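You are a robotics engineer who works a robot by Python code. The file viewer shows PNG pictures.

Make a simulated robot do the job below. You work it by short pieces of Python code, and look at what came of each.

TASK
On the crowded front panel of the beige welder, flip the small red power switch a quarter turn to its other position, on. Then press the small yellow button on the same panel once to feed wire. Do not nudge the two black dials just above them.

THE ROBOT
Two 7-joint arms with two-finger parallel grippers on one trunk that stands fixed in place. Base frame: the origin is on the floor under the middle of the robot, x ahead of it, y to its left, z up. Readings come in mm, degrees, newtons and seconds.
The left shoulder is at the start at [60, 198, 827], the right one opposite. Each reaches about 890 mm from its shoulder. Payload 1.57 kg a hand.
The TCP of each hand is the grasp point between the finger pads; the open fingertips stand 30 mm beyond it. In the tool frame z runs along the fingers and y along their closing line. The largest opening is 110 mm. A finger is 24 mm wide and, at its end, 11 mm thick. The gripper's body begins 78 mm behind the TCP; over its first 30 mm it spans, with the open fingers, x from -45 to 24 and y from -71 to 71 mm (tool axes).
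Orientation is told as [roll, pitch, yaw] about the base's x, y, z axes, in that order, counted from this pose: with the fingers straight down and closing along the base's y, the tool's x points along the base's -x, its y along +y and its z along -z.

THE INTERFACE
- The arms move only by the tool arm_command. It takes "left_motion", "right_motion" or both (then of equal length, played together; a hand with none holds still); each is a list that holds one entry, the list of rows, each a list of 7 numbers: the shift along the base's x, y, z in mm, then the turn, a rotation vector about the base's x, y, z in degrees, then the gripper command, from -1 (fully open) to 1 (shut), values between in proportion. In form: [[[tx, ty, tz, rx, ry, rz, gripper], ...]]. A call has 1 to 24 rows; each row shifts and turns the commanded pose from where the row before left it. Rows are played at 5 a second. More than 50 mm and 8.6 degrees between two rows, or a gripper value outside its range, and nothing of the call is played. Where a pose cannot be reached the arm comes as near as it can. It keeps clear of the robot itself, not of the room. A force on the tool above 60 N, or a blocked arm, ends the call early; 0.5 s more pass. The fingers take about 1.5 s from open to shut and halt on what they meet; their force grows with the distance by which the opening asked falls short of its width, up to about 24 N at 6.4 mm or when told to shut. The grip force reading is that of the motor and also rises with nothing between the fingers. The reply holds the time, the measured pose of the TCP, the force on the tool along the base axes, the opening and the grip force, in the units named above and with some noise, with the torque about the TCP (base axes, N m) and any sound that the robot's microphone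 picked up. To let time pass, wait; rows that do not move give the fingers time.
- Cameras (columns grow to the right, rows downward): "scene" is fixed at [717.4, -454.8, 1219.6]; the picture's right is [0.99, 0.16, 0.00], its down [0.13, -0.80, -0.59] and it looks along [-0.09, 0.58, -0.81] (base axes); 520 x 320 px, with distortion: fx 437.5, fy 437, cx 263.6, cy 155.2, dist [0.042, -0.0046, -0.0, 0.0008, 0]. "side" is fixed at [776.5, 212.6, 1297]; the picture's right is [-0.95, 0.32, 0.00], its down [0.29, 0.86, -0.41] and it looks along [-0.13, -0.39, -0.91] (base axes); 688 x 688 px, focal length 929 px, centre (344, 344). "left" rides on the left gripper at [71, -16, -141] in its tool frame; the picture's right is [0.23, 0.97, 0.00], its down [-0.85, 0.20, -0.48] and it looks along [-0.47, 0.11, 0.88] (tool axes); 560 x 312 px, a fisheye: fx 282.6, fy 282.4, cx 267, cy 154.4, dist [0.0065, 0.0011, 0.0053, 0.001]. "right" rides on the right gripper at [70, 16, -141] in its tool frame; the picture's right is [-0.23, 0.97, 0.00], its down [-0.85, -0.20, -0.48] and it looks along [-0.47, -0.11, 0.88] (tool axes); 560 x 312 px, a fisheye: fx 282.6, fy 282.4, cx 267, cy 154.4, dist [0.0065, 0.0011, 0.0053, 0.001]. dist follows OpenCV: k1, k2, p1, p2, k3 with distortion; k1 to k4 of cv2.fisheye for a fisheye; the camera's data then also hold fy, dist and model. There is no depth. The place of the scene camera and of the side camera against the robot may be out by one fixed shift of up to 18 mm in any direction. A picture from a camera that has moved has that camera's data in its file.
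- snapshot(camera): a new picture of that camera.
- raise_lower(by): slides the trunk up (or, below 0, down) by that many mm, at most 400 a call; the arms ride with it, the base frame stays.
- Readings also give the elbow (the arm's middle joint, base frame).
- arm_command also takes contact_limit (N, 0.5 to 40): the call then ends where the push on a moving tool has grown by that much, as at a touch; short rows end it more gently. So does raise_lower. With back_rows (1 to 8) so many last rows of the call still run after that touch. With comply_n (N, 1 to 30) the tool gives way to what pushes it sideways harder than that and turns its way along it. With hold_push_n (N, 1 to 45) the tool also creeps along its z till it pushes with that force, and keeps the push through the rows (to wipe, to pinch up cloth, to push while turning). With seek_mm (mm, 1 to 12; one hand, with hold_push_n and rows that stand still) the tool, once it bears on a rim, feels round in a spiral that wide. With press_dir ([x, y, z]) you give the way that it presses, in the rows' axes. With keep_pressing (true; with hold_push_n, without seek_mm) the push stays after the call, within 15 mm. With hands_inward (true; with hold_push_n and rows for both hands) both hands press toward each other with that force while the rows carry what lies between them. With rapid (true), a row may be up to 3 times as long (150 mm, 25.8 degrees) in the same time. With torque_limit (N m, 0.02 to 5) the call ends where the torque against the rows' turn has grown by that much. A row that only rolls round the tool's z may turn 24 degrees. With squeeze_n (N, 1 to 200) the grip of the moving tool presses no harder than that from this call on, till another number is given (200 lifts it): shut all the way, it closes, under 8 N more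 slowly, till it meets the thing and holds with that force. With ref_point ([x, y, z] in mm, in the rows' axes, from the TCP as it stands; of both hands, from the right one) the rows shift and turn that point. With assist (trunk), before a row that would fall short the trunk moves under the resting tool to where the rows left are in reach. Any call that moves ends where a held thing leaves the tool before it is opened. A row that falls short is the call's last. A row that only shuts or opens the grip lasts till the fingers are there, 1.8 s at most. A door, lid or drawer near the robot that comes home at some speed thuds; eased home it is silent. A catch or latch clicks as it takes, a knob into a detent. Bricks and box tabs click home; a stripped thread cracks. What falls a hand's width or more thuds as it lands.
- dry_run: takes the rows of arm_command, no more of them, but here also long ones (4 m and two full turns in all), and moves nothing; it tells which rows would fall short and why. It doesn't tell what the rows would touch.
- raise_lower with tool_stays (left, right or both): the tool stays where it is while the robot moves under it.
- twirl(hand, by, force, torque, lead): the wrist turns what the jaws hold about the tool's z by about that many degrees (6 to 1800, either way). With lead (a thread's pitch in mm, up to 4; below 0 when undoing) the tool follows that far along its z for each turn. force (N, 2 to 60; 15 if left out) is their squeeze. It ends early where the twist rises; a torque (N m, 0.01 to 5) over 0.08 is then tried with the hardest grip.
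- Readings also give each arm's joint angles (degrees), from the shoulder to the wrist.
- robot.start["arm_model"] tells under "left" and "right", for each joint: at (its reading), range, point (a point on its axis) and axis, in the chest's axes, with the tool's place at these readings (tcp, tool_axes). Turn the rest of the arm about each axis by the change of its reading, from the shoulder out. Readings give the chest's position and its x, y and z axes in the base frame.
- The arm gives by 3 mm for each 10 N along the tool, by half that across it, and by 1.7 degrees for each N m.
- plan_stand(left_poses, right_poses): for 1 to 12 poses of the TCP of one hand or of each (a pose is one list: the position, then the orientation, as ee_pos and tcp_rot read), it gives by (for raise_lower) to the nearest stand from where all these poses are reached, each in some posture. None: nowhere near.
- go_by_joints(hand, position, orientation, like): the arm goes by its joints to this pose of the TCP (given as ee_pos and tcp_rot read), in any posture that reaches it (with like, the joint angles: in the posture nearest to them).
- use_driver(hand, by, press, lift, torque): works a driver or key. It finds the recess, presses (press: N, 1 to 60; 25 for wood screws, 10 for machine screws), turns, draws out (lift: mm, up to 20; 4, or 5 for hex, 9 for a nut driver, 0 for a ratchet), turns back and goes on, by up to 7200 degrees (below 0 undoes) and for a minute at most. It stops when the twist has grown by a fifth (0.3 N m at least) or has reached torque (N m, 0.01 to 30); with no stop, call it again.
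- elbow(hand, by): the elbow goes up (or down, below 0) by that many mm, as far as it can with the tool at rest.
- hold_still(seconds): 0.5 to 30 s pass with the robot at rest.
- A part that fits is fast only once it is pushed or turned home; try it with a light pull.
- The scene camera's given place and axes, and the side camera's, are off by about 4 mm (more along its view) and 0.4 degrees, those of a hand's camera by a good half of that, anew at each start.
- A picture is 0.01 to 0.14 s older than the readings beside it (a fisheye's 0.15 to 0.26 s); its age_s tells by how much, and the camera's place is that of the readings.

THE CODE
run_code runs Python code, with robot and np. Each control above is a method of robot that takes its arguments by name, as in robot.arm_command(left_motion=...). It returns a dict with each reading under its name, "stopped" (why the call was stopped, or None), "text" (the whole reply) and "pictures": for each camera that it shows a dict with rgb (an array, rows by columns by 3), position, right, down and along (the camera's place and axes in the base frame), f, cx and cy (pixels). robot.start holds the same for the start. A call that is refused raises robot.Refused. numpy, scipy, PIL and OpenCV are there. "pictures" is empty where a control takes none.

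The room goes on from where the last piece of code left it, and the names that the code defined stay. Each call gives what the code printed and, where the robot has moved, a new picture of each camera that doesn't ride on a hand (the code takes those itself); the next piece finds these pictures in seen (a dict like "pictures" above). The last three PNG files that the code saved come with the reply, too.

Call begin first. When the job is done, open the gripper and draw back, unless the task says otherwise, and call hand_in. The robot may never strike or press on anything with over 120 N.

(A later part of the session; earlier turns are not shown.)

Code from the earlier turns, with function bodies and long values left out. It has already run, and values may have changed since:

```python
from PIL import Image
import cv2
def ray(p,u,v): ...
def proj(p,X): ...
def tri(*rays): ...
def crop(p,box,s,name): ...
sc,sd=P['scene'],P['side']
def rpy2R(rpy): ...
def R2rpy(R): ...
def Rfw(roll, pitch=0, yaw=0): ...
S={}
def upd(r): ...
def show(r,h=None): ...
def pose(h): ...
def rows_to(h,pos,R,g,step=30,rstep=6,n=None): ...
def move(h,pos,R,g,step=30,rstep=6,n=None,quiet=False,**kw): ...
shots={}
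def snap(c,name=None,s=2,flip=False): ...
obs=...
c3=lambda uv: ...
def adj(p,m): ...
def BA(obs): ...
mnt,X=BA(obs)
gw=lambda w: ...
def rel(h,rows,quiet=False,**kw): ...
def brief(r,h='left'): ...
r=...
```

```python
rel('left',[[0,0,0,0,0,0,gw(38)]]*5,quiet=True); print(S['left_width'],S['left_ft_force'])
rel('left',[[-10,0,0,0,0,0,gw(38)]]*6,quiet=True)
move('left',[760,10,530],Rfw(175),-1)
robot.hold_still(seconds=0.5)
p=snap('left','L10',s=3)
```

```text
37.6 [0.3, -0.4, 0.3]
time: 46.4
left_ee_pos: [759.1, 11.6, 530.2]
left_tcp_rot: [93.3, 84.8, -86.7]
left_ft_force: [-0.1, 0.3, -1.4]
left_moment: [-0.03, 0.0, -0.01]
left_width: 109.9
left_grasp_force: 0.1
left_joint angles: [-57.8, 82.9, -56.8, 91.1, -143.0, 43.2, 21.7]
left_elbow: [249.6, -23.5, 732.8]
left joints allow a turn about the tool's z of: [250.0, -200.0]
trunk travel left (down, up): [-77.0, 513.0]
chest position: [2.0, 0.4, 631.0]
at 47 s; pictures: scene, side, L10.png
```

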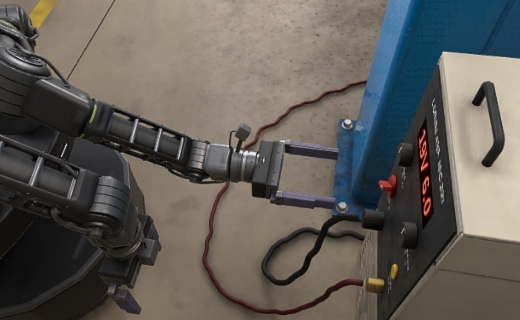

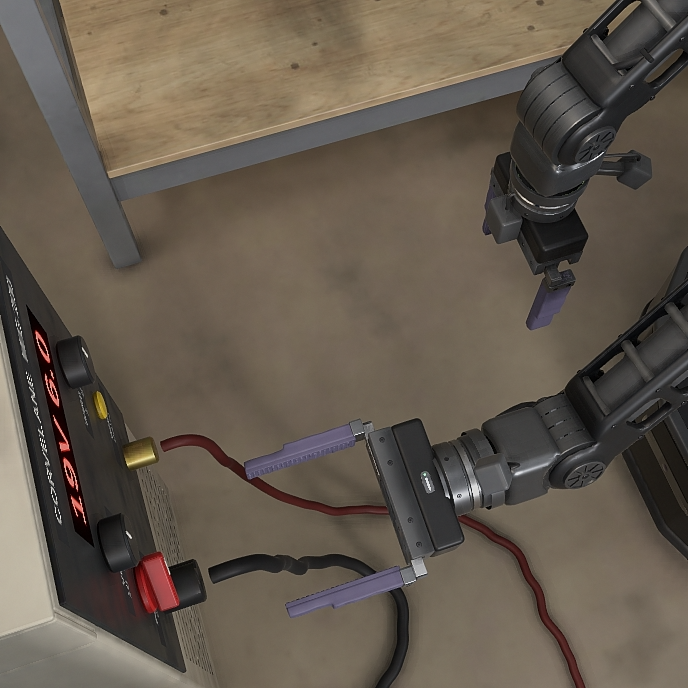

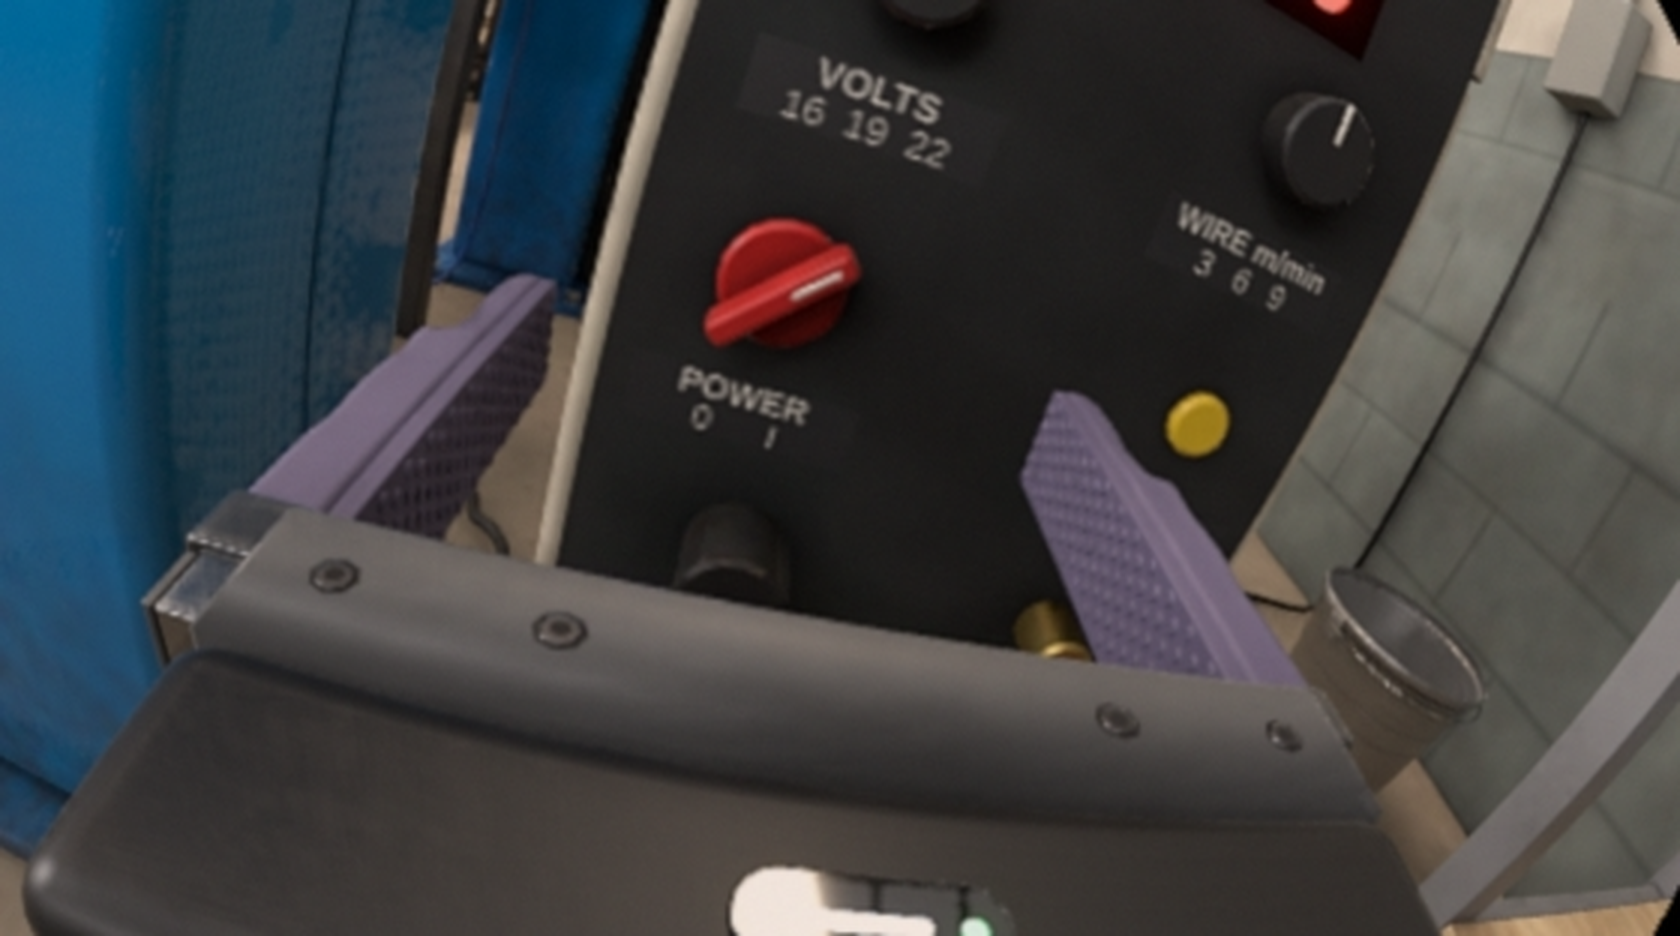

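```python
def onx(p,uv,x):
    o,d=ray(p,*c3(uv));return o+d*(x-o[0])/d[0]
a=onx(adj(shots['L10'],mnt),(792,297),866.4);b=onx(adj(shots['L10'],mnt),(842,274),866.4)
print(a,b,np.degrees(np.arctan2(-(b-a)[1],(b-a)[2])))
obs['yel'].update({'L10':(1199,424),'L9':(939*1.5,21*1.5),'L8':(854*1.5,412*1.5)})
mnt,X=BA(obs)
rows=rows_to('left',[660,170,600],Rfw(110,20),-1); print(robot.dry_run(left_motion=[rows])['text'])
move('left',[660,170,600],Rfw(110,20),-1)
rows=rows_to('right',[720,-152,540],Rfw(-45),1); print(len(rows),robot.dry_run(right_motion=[rows])['text'])
```

```text
[866.4  11.6 522.1] [866.4  -0.6 533.8] 46.10155842545615
mount [0.09, -0.28, 0.02, 1.82, 0.67, 0.21] rms 0.5921580503784033
mo [867.5  29.  533.8]
mi [867.3  17.  522.3]
yel [ 892.  -153.   518.6]
I [893.    0.4 462.3]
0 [892.9  27.  461.9]
dL [868.7   5.7 641.9]
dR [ 873.3 -143.1  644. ]
9 [ 893.9 -160.7  577.3]
19 [893.    4.8 576.3]
16 [891.6  25.5 576.3]
dispBL [893.1  13.5 673. ]
dispTL [890.8  13.9 719.5]
disc [890.3  14.4 519.3]
every row is in reach
time: 49.7
left_ee_pos: [660.0, 171.9, 599.3]
left_tcp_rot: [68.7, 18.6, -97.1]
left_ft_force: [0.3, -0.4, -0.7]
left_moment: [-0.01, 0.02, 0.01]
left_width: 109.9
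left_grasp_force: 0.0
left_joint angles: [-35.0, 21.9, -31.3, 122.0, -163.9, 30.9, 49.8]
left_elbow: [190.1, 229.3, 908.7]
left joints allow a turn about the tool's z of: [220.0, -240.0]
trunk travel left (down, up): [-77.0, 513.0]
chest position: [0.5, -0.4, 629.5]
17 every row is in reach
at 50 s; pictures: scene, side
```

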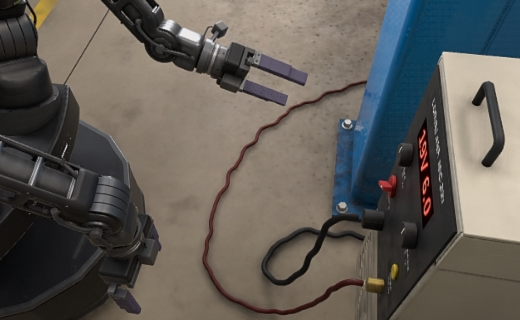

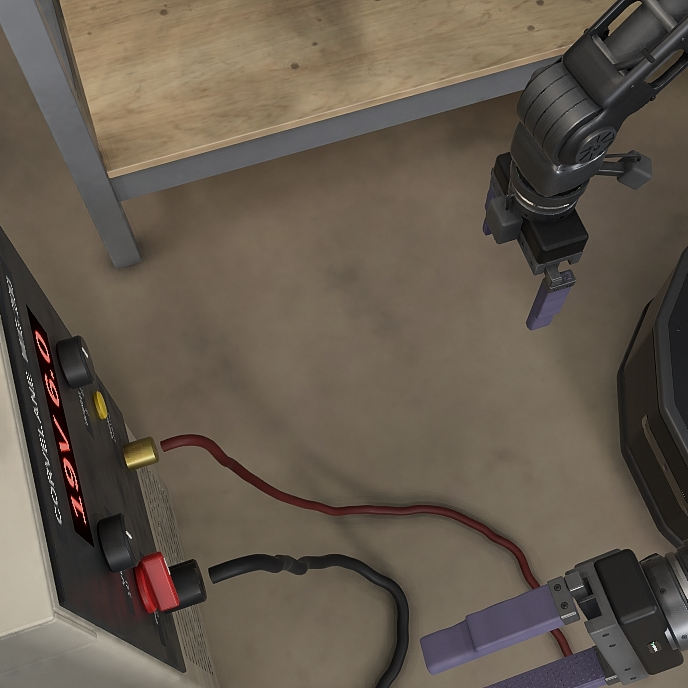

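```python
o,d=ray(sd,125,262);print('bench leg foot',o+d*(0-o[2])/d[2])
move('right',[700,-152,540],Rfw(-45),-1)
print(S['right_elbow'])
robot.hold_still(seconds=0.5)
p=snap('right','R1',s=3)
```

```text
bench leg foot [ 878.  -590.3    0. ]
time: 54.1
right_ee_pos: [701.1, -152.9, 543.1]
right_tcp_rot: [-89.9, -45.2, 90.1]
right_ft_force: [-0.7, 0.5, 0.6]
right_moment: [0.01, 0.02, 0.03]
right_width: 109.9
right_grasp_force: 0.1
right_joint angles: [-64.6, 106.0, -83.4, 114.8, 16.4, -51.3, 26.2]
right_elbow: [220.2, 68.5, 629.4]
right joints allow a turn about the tool's z of: [340.0, -210.0]
trunk travel left (down, up): [-77.0, 513.0]
chest position: [0.6, 0.1, 629.1]
[220.2, 68.5, 629.4]
at 55 s; pictures: scene, side, R1.png
```

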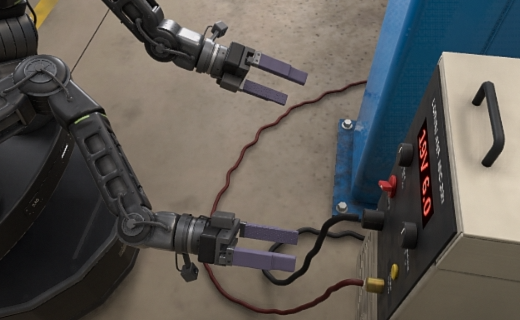

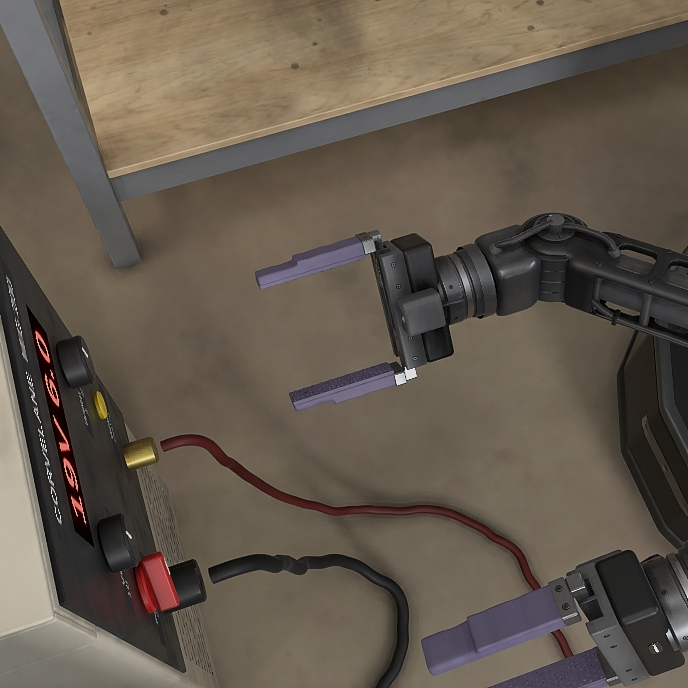

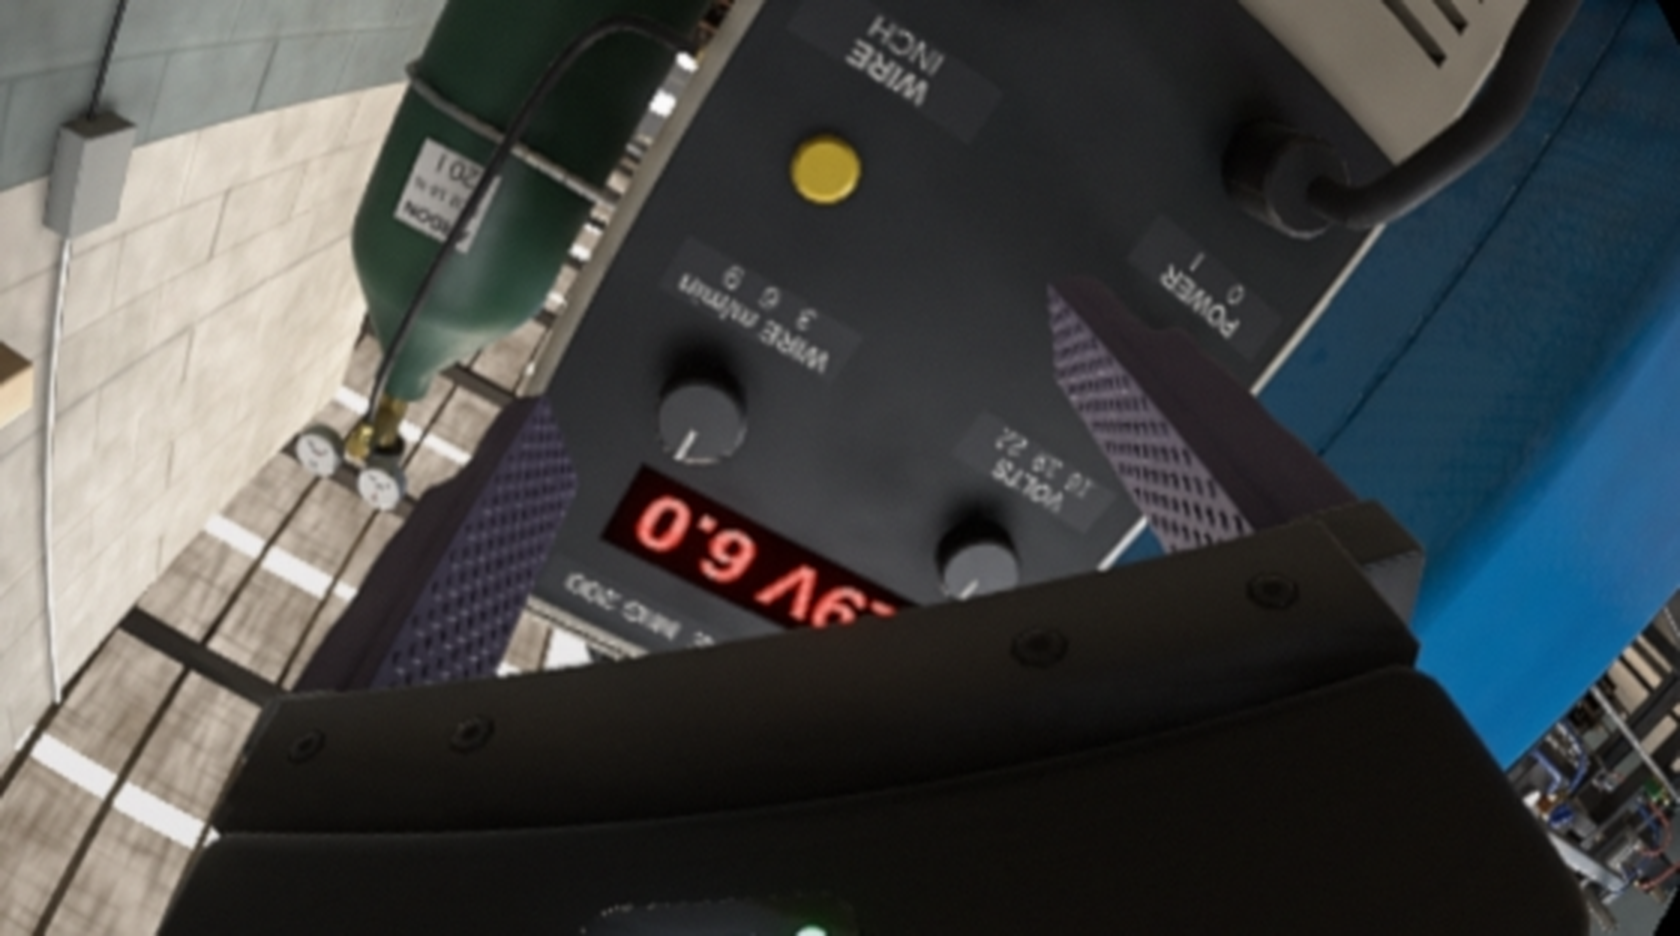

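```python
move('right',[770,-153,519],Rfw(-130),1)
robot.hold_still(seconds=0.5)
p=snap('right','R2',s=3)
move('right',[810,-153,519],Rfw(-90),1)
robot.hold_still(seconds=0.5)
p=snap('right','R3',s=3)
def yel(p):
    hsv=cv2.cvtColor(p['rgb'],cv2.COLOR_RGB2HSV)
    m=((hsv[...,0]>20)&(hsv[...,0]<35)&(hsv[...,1]>130)&(hsv[...,2]>90)).astype(np.uint8)
    n,l,st,c=cv2.connectedComponentsWithStats(m)
    e=proj(p,[890,-153,519])[0]
    i=min([i for i in range(1,n) if st[i,4]>60],key=lambda i:np.linalg.norm(c[i]-e))
    return c[i],st[i],e
for n in ['R1','R2','R3']: print(n,*yel(shots[n]))
print(tri(*[ray(shots[n],*yel(shots[n])[0]) for n in ['R1','R2','R3']]))
```

```text
time: 58.1
right_ee_pos: [769.5, -152.9, 517.2]
right_tcp_rot: [-90.0, 40.3, 90.4]
right_ft_force: [-0.2, 0.8, -0.4]
right_moment: [0.02, 0.01, 0.01]
right_width: 0.0
right_grasp_force: 17.1
right_joint angles: [-52.8, 102.6, -81.6, 96.9, 19.9, -46.5, -69.4]
right_elbow: [269.6, 28.1, 634.9]
right joints allow a turn about the tool's z of: [360.0, -120.0]
trunk travel left (down, up): [-77.0, 513.0]
chest position: [1.2, 0.1, 630.4]
time: 60.5
right_ee_pos: [809.1, -153.0, 520.1]
right_tcp_rot: [-90.1, -0.5, 90.0]
right_ft_force: [0.2, -0.3, 0.6]
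right_moment: [0.01, 0.03, -0.02]
right_width: 0.0
right_grasp_force: 16.7
right_joint angles: [-43.7, 88.4, -69.6, 86.2, 18.3, -45.6, -48.7]
right_elbow: [305.4, -20.1, 690.0]
right joints allow a turn about the tool's z of: [360.0, -160.0]
trunk travel left (down, up): [-77.0, 513.0]
chest position: [1.2, 0.1, 630.3]
R1 [274.6  56.7] [264  47  23  21 362] [277.6  57.3]
R2 [265.4  83.5] [252  71  27  26 536] [265.7  86.9]
R3 [265.2  98.3] [250  84  32  28 676] [267.7 101.7]
(array([ 891.7, -155.8,  520.5]), [0.3, 0.3, 0.1])
at 61 s; pictures: scene, side, R2.png, R3.png
```

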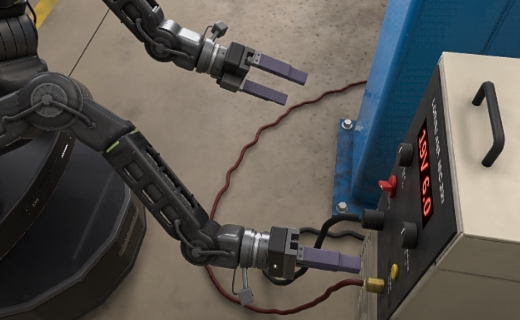

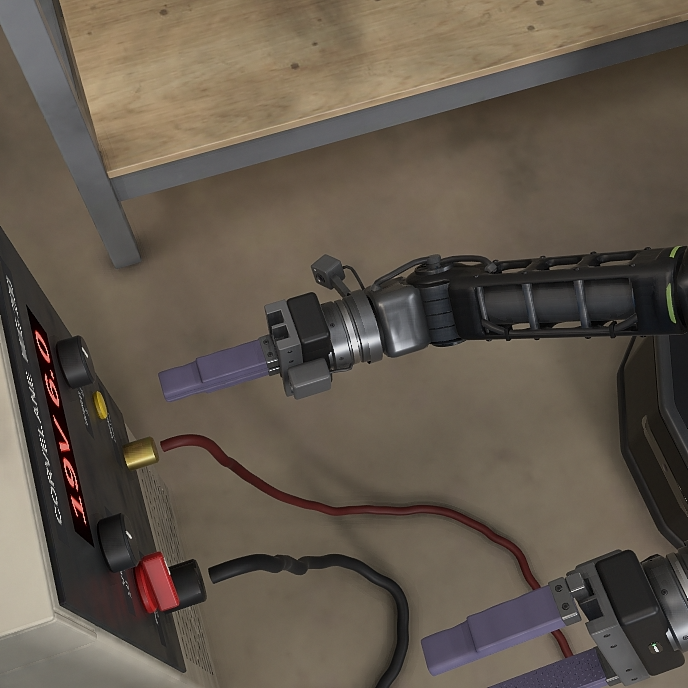

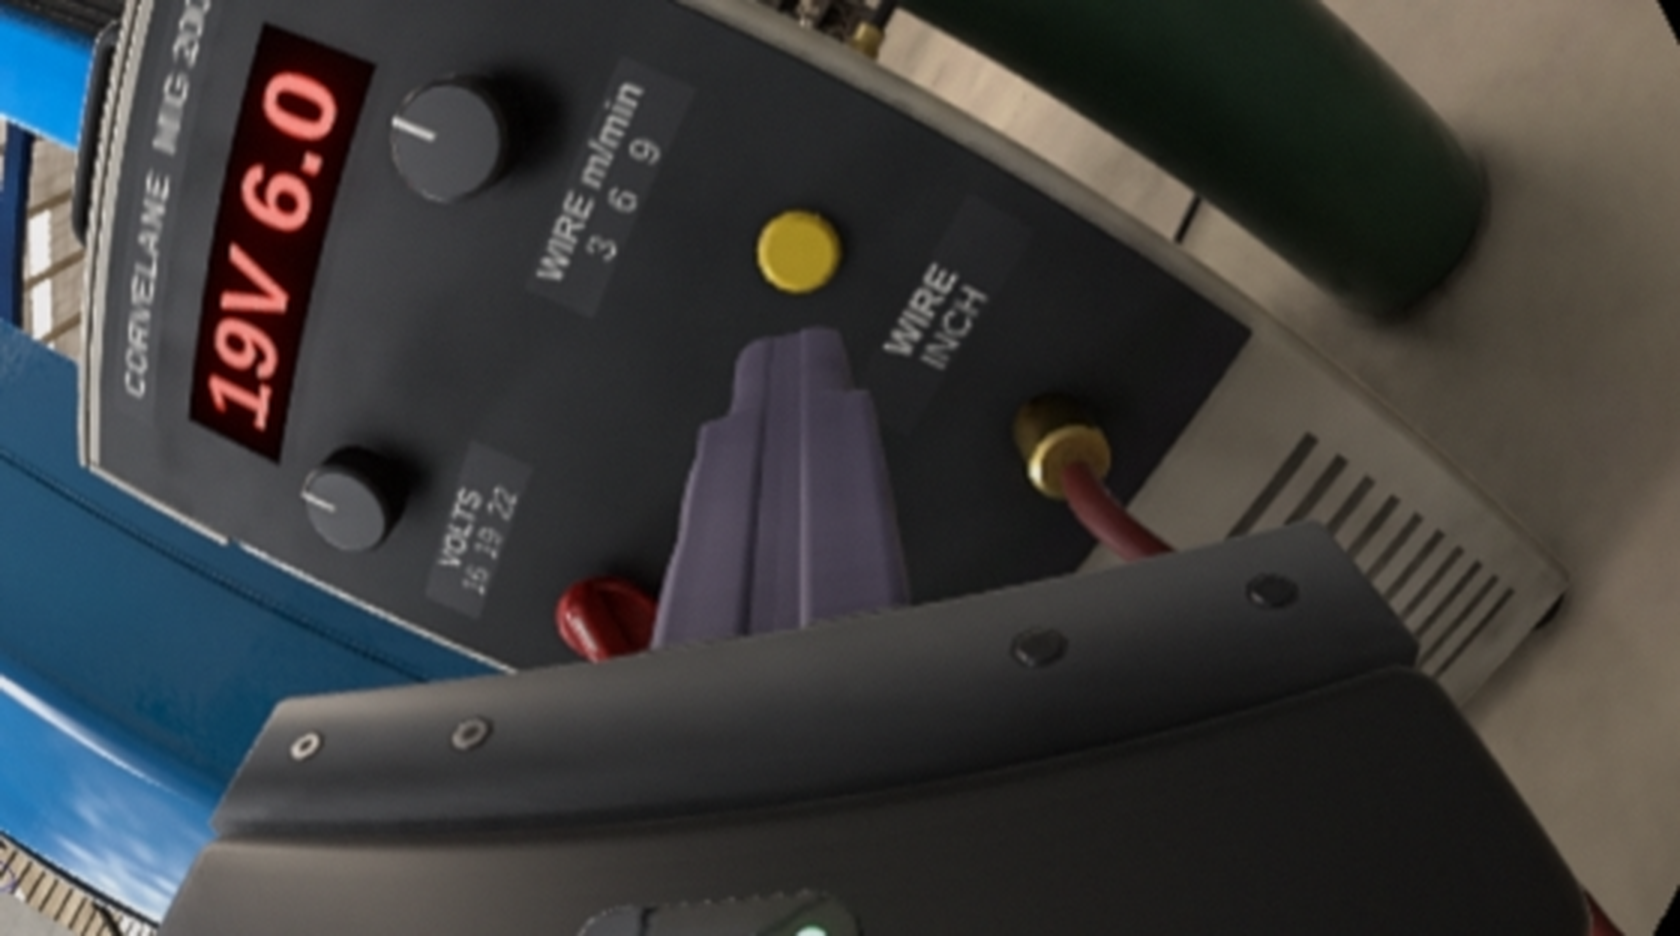

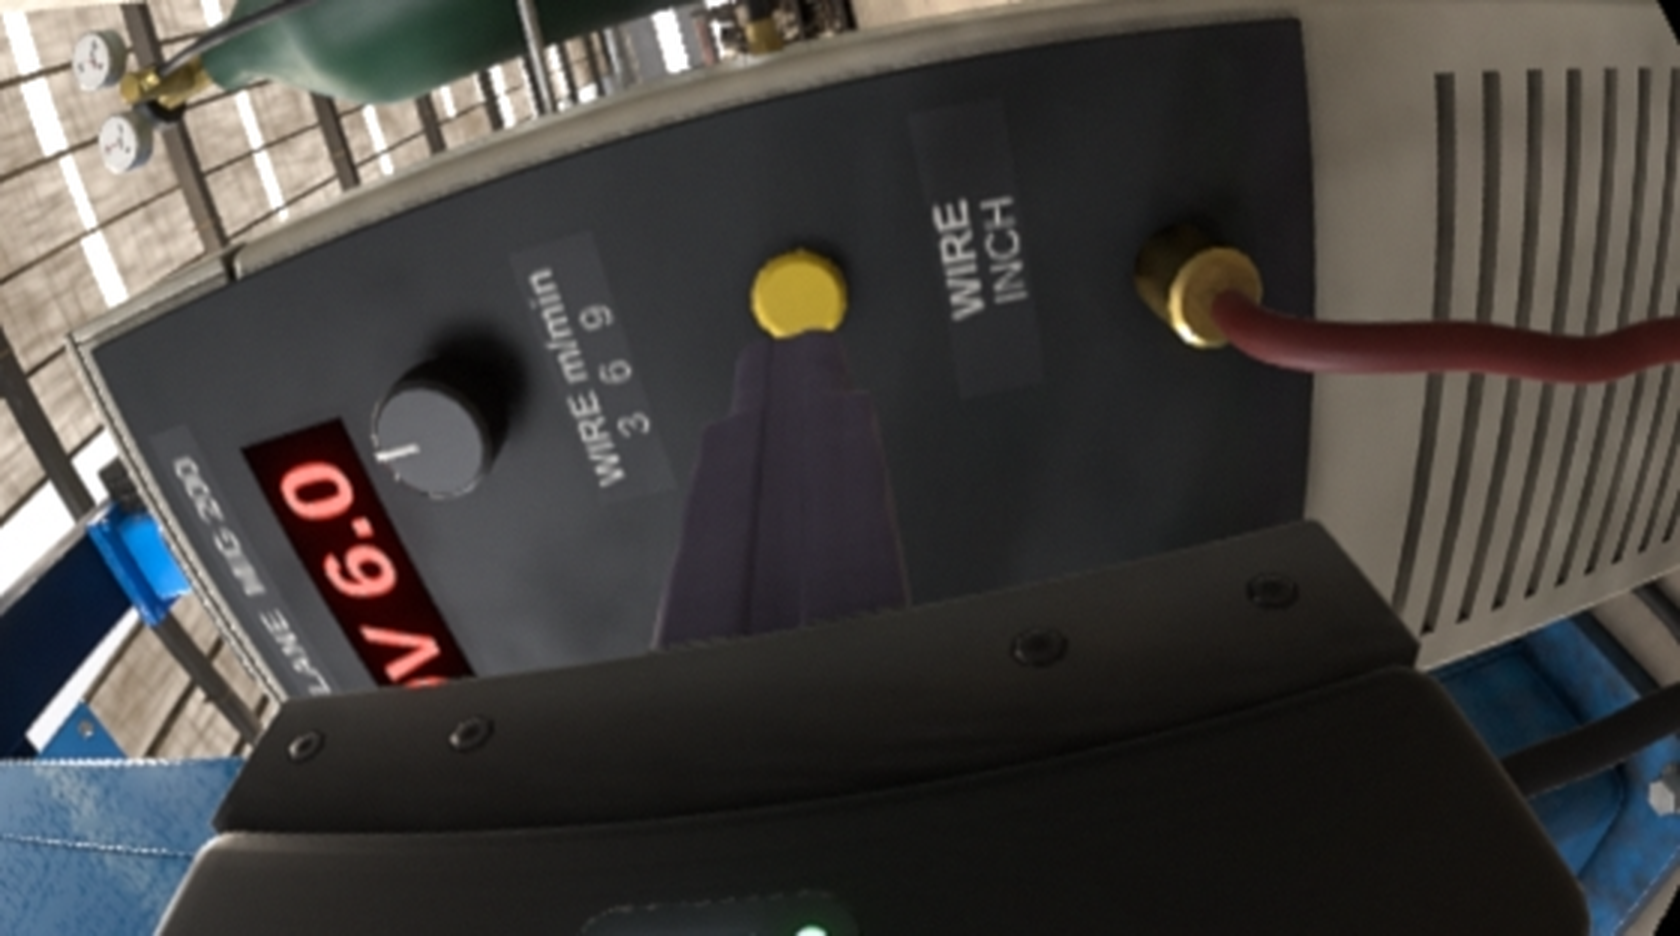

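```python
move('right',[847,-154.8,519.7],Rfw(-90),1,step=8,quiet=True)
show(upd(robot.hold_still(seconds=0.6)),'right')
p=snap('right','R4',s=3)
q=snap('side'); crop(q,(40,320,240,480),6,'side.png')
q=snap('scene'); crop(q,(320,210,440,310),8,'scene.png')
```

```text
time: 63.0
right_ee_pos: [848.3, -154.6, 519.4]
right_tcp_rot: [-89.6, 0.2, 89.9]
right_ft_force: [0.3, -0.5, 0.0]
right_mean force: [-0.17, 0.41, -0.07]
right_moment: [0.02, -0.01, 0.0]
right_width: 0.0
right_grasp_force: 16.3
right_joint angles: [-37.8, 89.6, -70.2, 74.7, 18.3, -39.6, -50.5]
right_elbow: [324.3, -46.3, 672.5]
trunk travel left (down, up): [-77.0, 513.0]
chest position: [1.3, 0.1, 630.3]
at 63 s; pictures: scene, side, R4.png, side.png, scene.png
```

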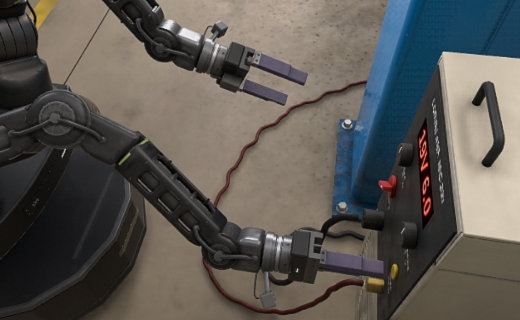

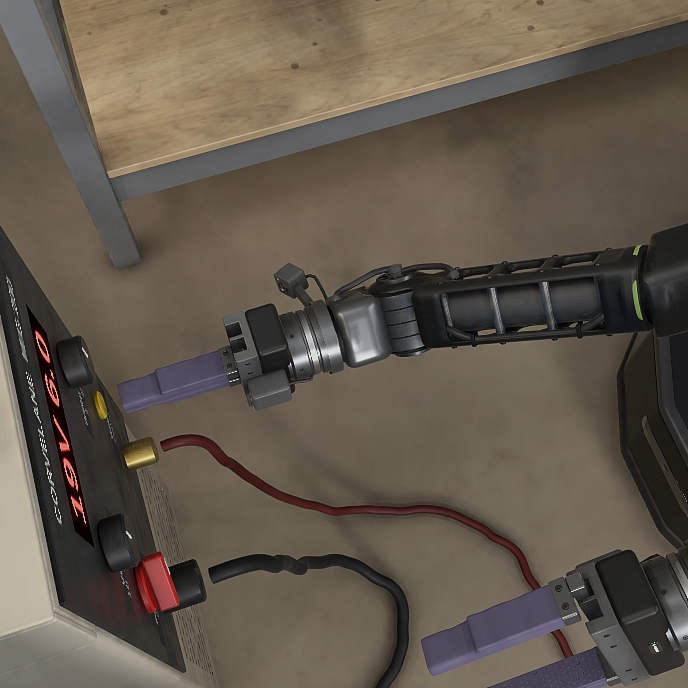

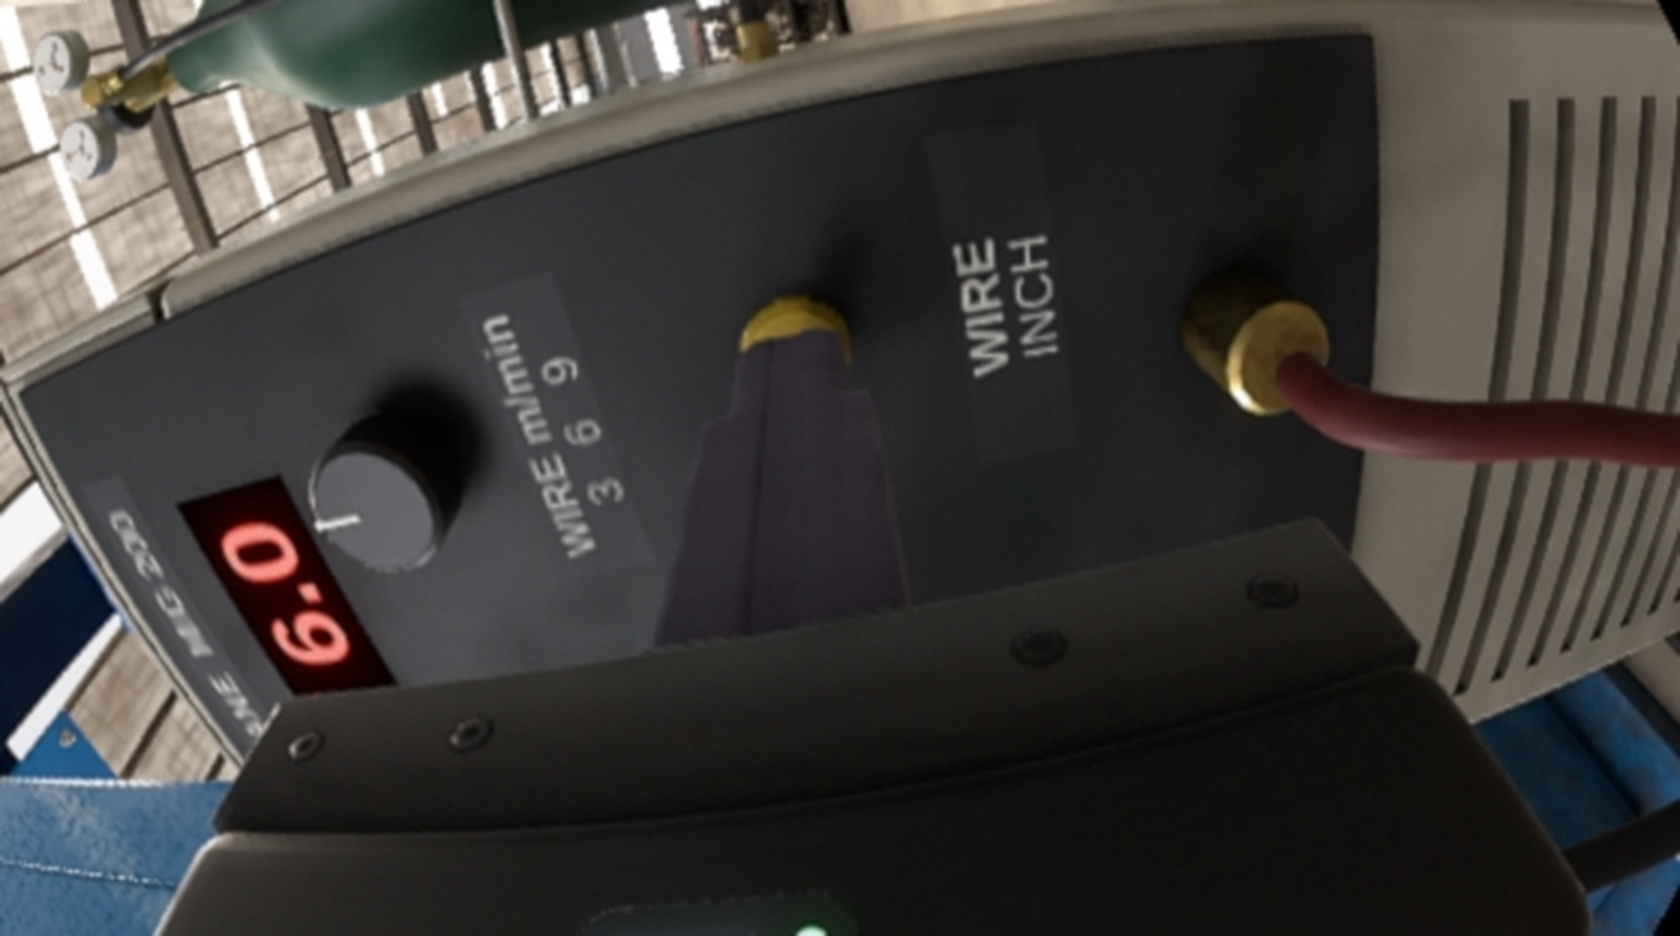

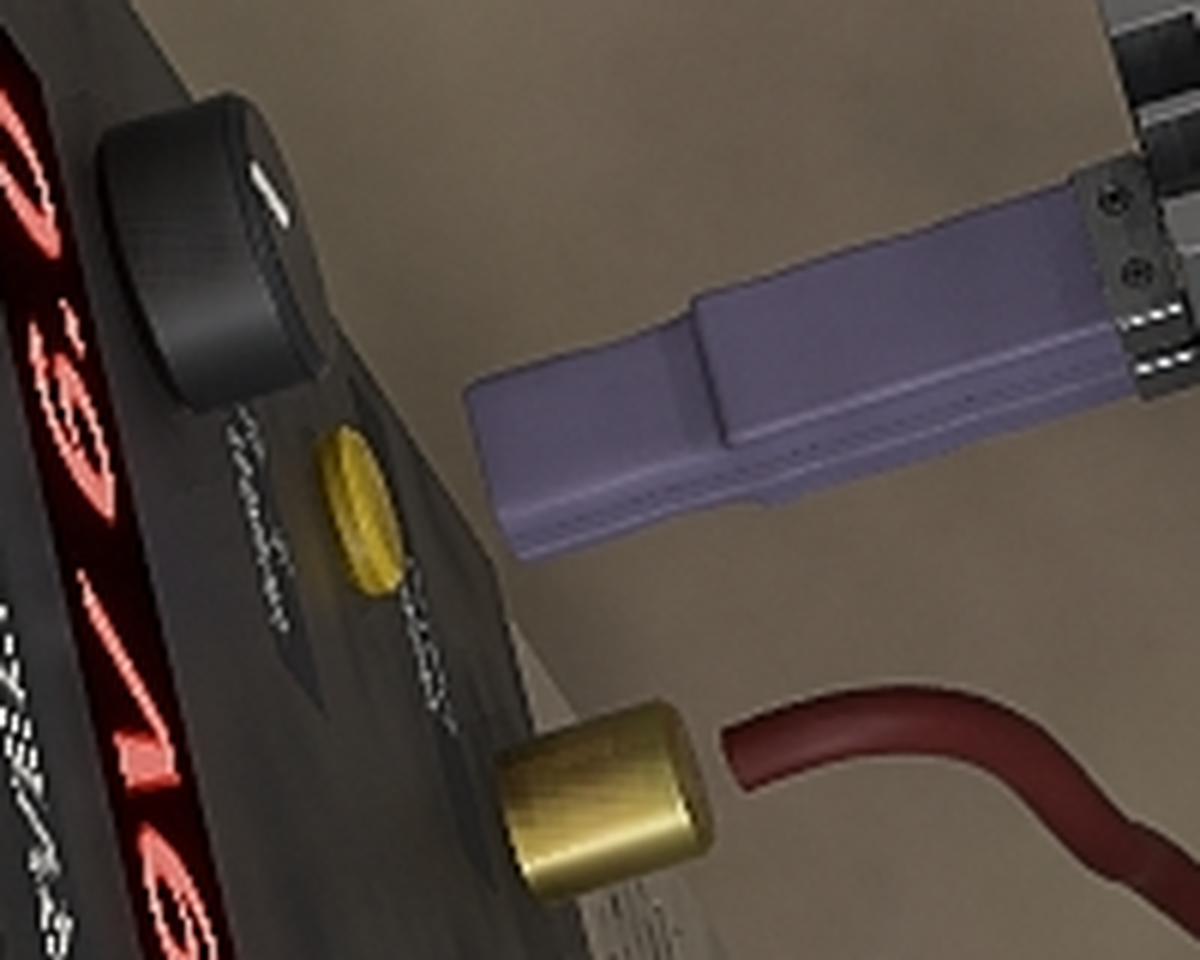

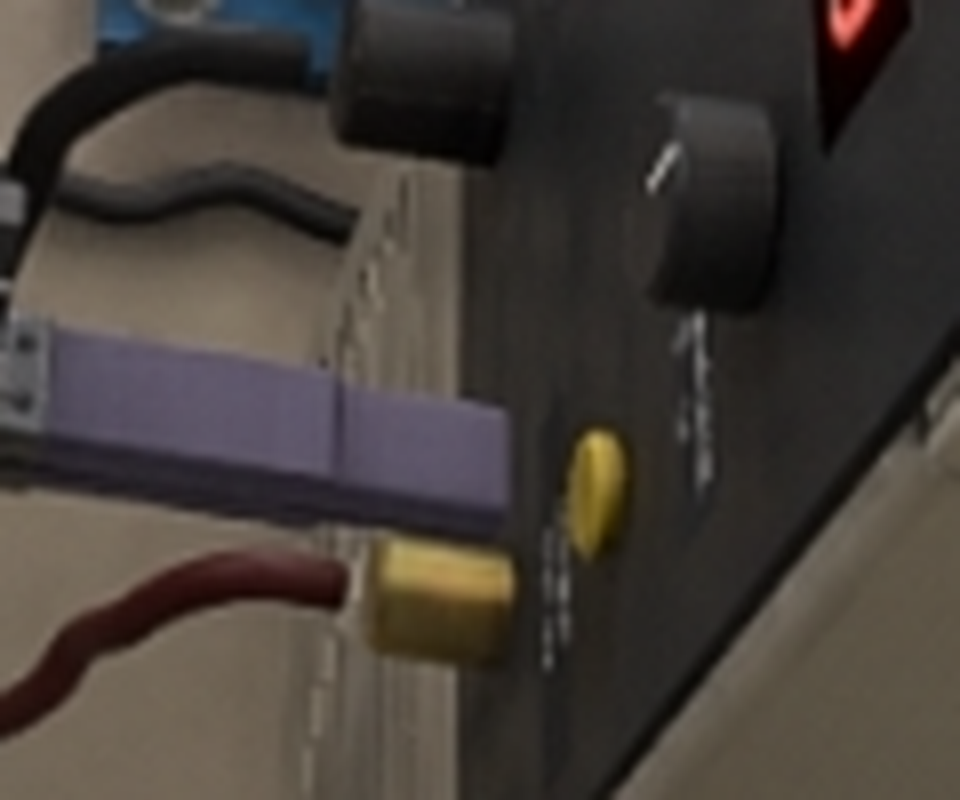

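```python
def extra(r): return [l for l in r['text'].split('\n') if not l.startswith(('left','right','chest','trunk','time'))]
r=rel('right',[[4,0,0,0,0,0,1]]*2,quiet=True); print(r['time'],r['right_ee_pos'],r['right_ft_force'],extra(r))
adv=8
while adv<34:
    r=rel('right',[[1.5,0,0,0,0,0,1]],quiet=True); adv+=1.5
    print(adv,r['time'],r['right_ee_pos'],r['right_ft_force'],r['stopped'],extra(r))
    if r['stopped'] or abs(r['right_ft_force'][0])>12: break
q=snap('side')
r=rel('right',[[-8,0,0,0,0,0,1]]*5,quiet=True); print(r['time'],r['right_ee_pos'],r['right_ft_force'],extra(r))
crop(q,(10,290,240,560),4,'side_pressed.png')
q=snap('side'); crop(q,(10,290,240,560),4,'side.png')
p=snap('right','R5',s=2)
```

```text
63.8 [855.2, -154.8, 519.0] [-0.7, -0.2, 0.4] []
9.5 64.2 [856.5, -154.1, 520.6] [-0.2, -0.2, 0.3] None []
11.0 64.6 [859.1, -154.7, 519.5] [0.9, 1.1, 0.7] None []
12.5 65.1 [861.1, -155.2, 519.7] [0.8, -1.0, -0.8] None []
14.0 65.6 [862.2, -154.7, 519.3] [-0.4, 0.3, 0.5] None []
15.5 66.3 [863.6, -154.5, 520.2] [0.5, 0.6, 0.4] None []
17.0 66.7 [864.9, -155.4, 519.7] [-0.8, -0.6, 0.2] None []
18.5 67.2 [865.9, -154.9, 520.2] [-1.3, -0.8, 0.1] None []
20.0 67.6 [866.0, -154.6, 520.4] [-2.6, -0.4, 0.5] None ['heard: click']
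21.5 68.0 [867.5, -154.3, 519.5] [-5.6, -0.4, 0.1] None []
23.0 68.4 [867.5, -154.3, 519.5] [-8.6, -0.3, -0.3] None []
24.5 68.9 [867.6, -154.3, 519.4] [-16.7, 0.6, 1.1] None []
70.4 [831.4, -154.2, 520.4] [0.0, -0.5, -0.1] []
at 70 s; pictures: scene, side, side_pressed.png, side.png, R5.png
```

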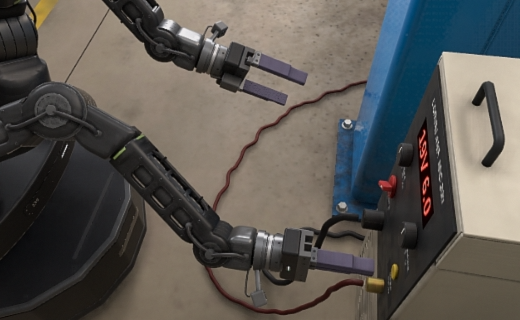

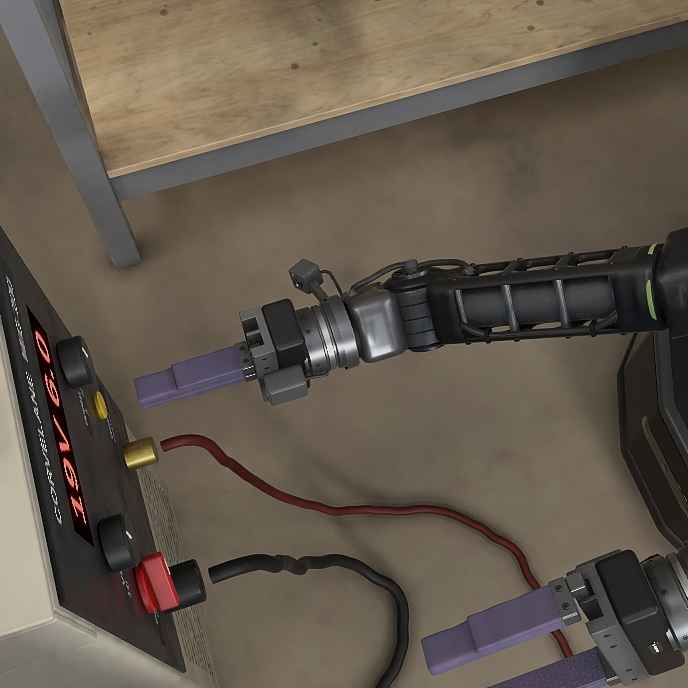

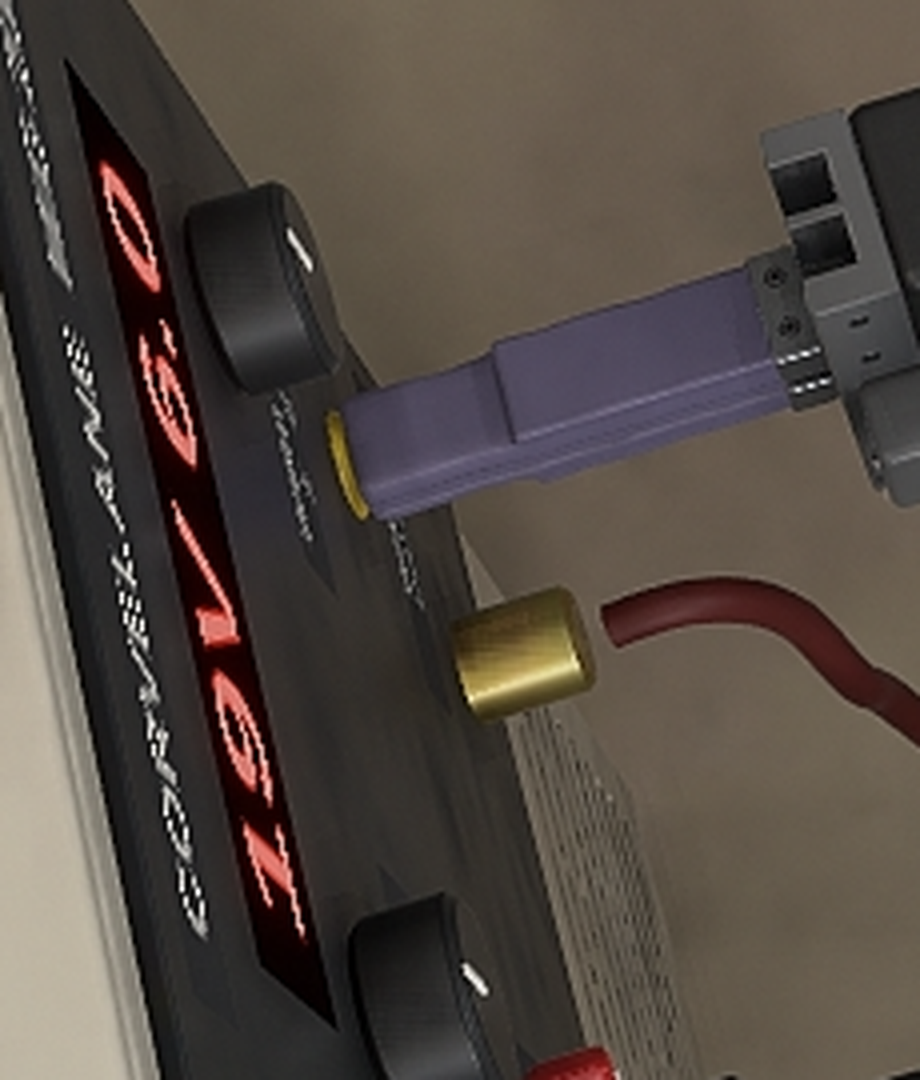

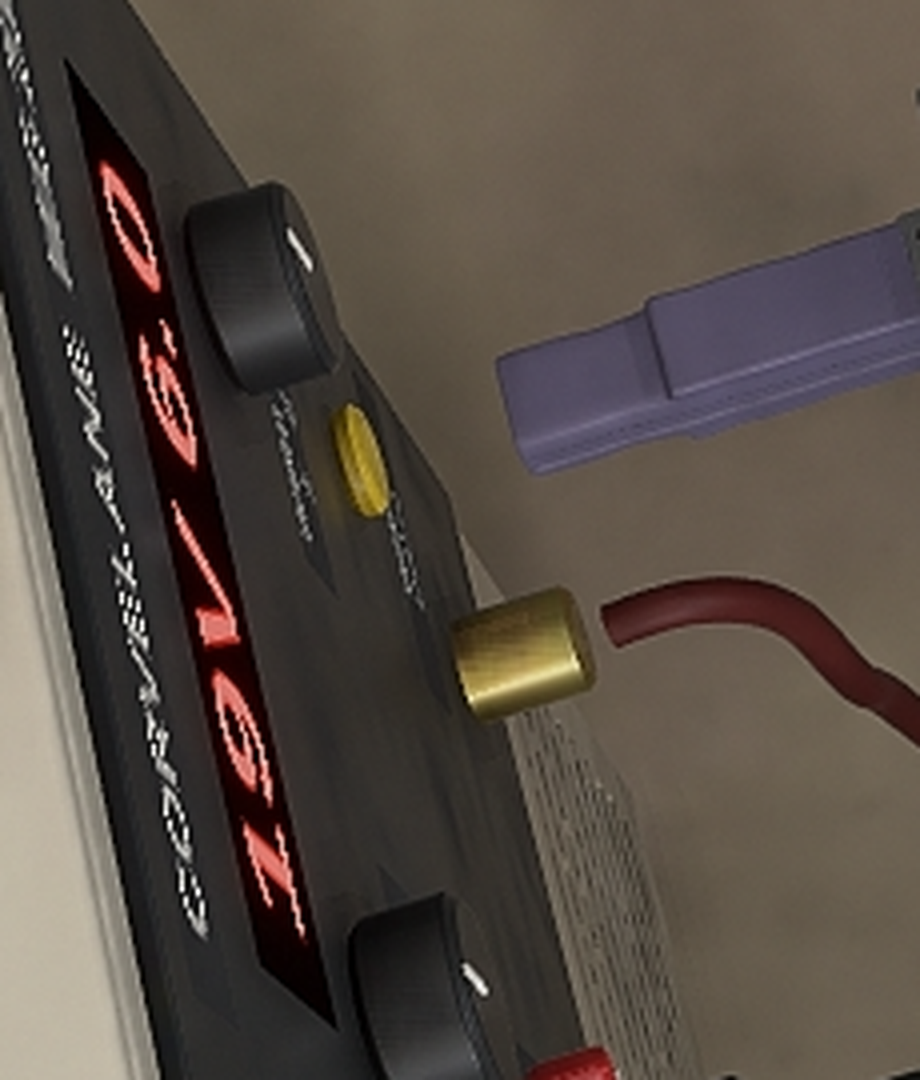

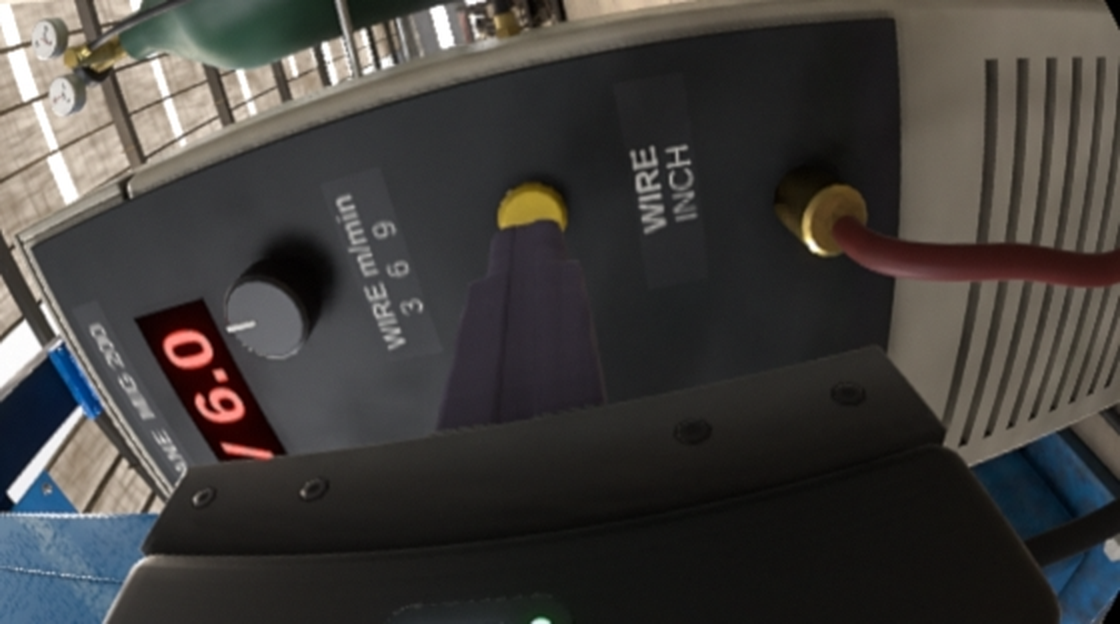

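```python
move('right',[750,-155,530],None,1,step=20,quiet=True)
move('right',[700,-170,560],Rfw(-90),-1,step=10,quiet=True)
show(upd(robot.hold_still(seconds=1.5)))
p=snap('right','R6',s=3)
q=snap('side')
im=np.hstack([sd['rgb'][300:660,0:240],q['rgb'][300:660,0:240]])
Image.fromarray(im).resize((1440,1080),Image.LANCZOS).save('before_after.png')
```

```text
time: 75.1
left_ee_pos: [659.7, 171.4, 600.2]
left_tcp_rot: [68.7, 18.6, -97.1]
left_ft_force: [-0.6, 0.0, 0.4]
left_mean force: [-0.19, 0.09, 0.07]
left_moment: [-0.01, 0.03, -0.01]
left_width: 109.9
left_grasp_force: 0.1
left_joint angles: [-33.7, 21.1, -29.7, 122.1, -163.0, 30.8, 48.1]
left_elbow: [185.7, 234.0, 907.6]
right_ee_pos: [701.0, -170.4, 561.3]
right_tcp_rot: [-90.0, 0.2, 89.9]
right_ft_force: [-0.2, 0.0, -1.3]
right_mean force: [-0.1, -0.08, 0.15]
right_moment: [0.01, 0.02, 0.0]
right_width: 109.7
right_grasp_force: 0.0
right_joint angles: [-58.6, 79.4, -72.1, 115.9, 11.7, -57.8, -44.9]
right_elbow: [249.0, 14.1, 752.3]
trunk travel left (down, up): [-77.0, 513.0]
chest position: [0.8, 0.0, 627.6]
at 75 s; pictures: scene, side, R6.png, before_after.png
```

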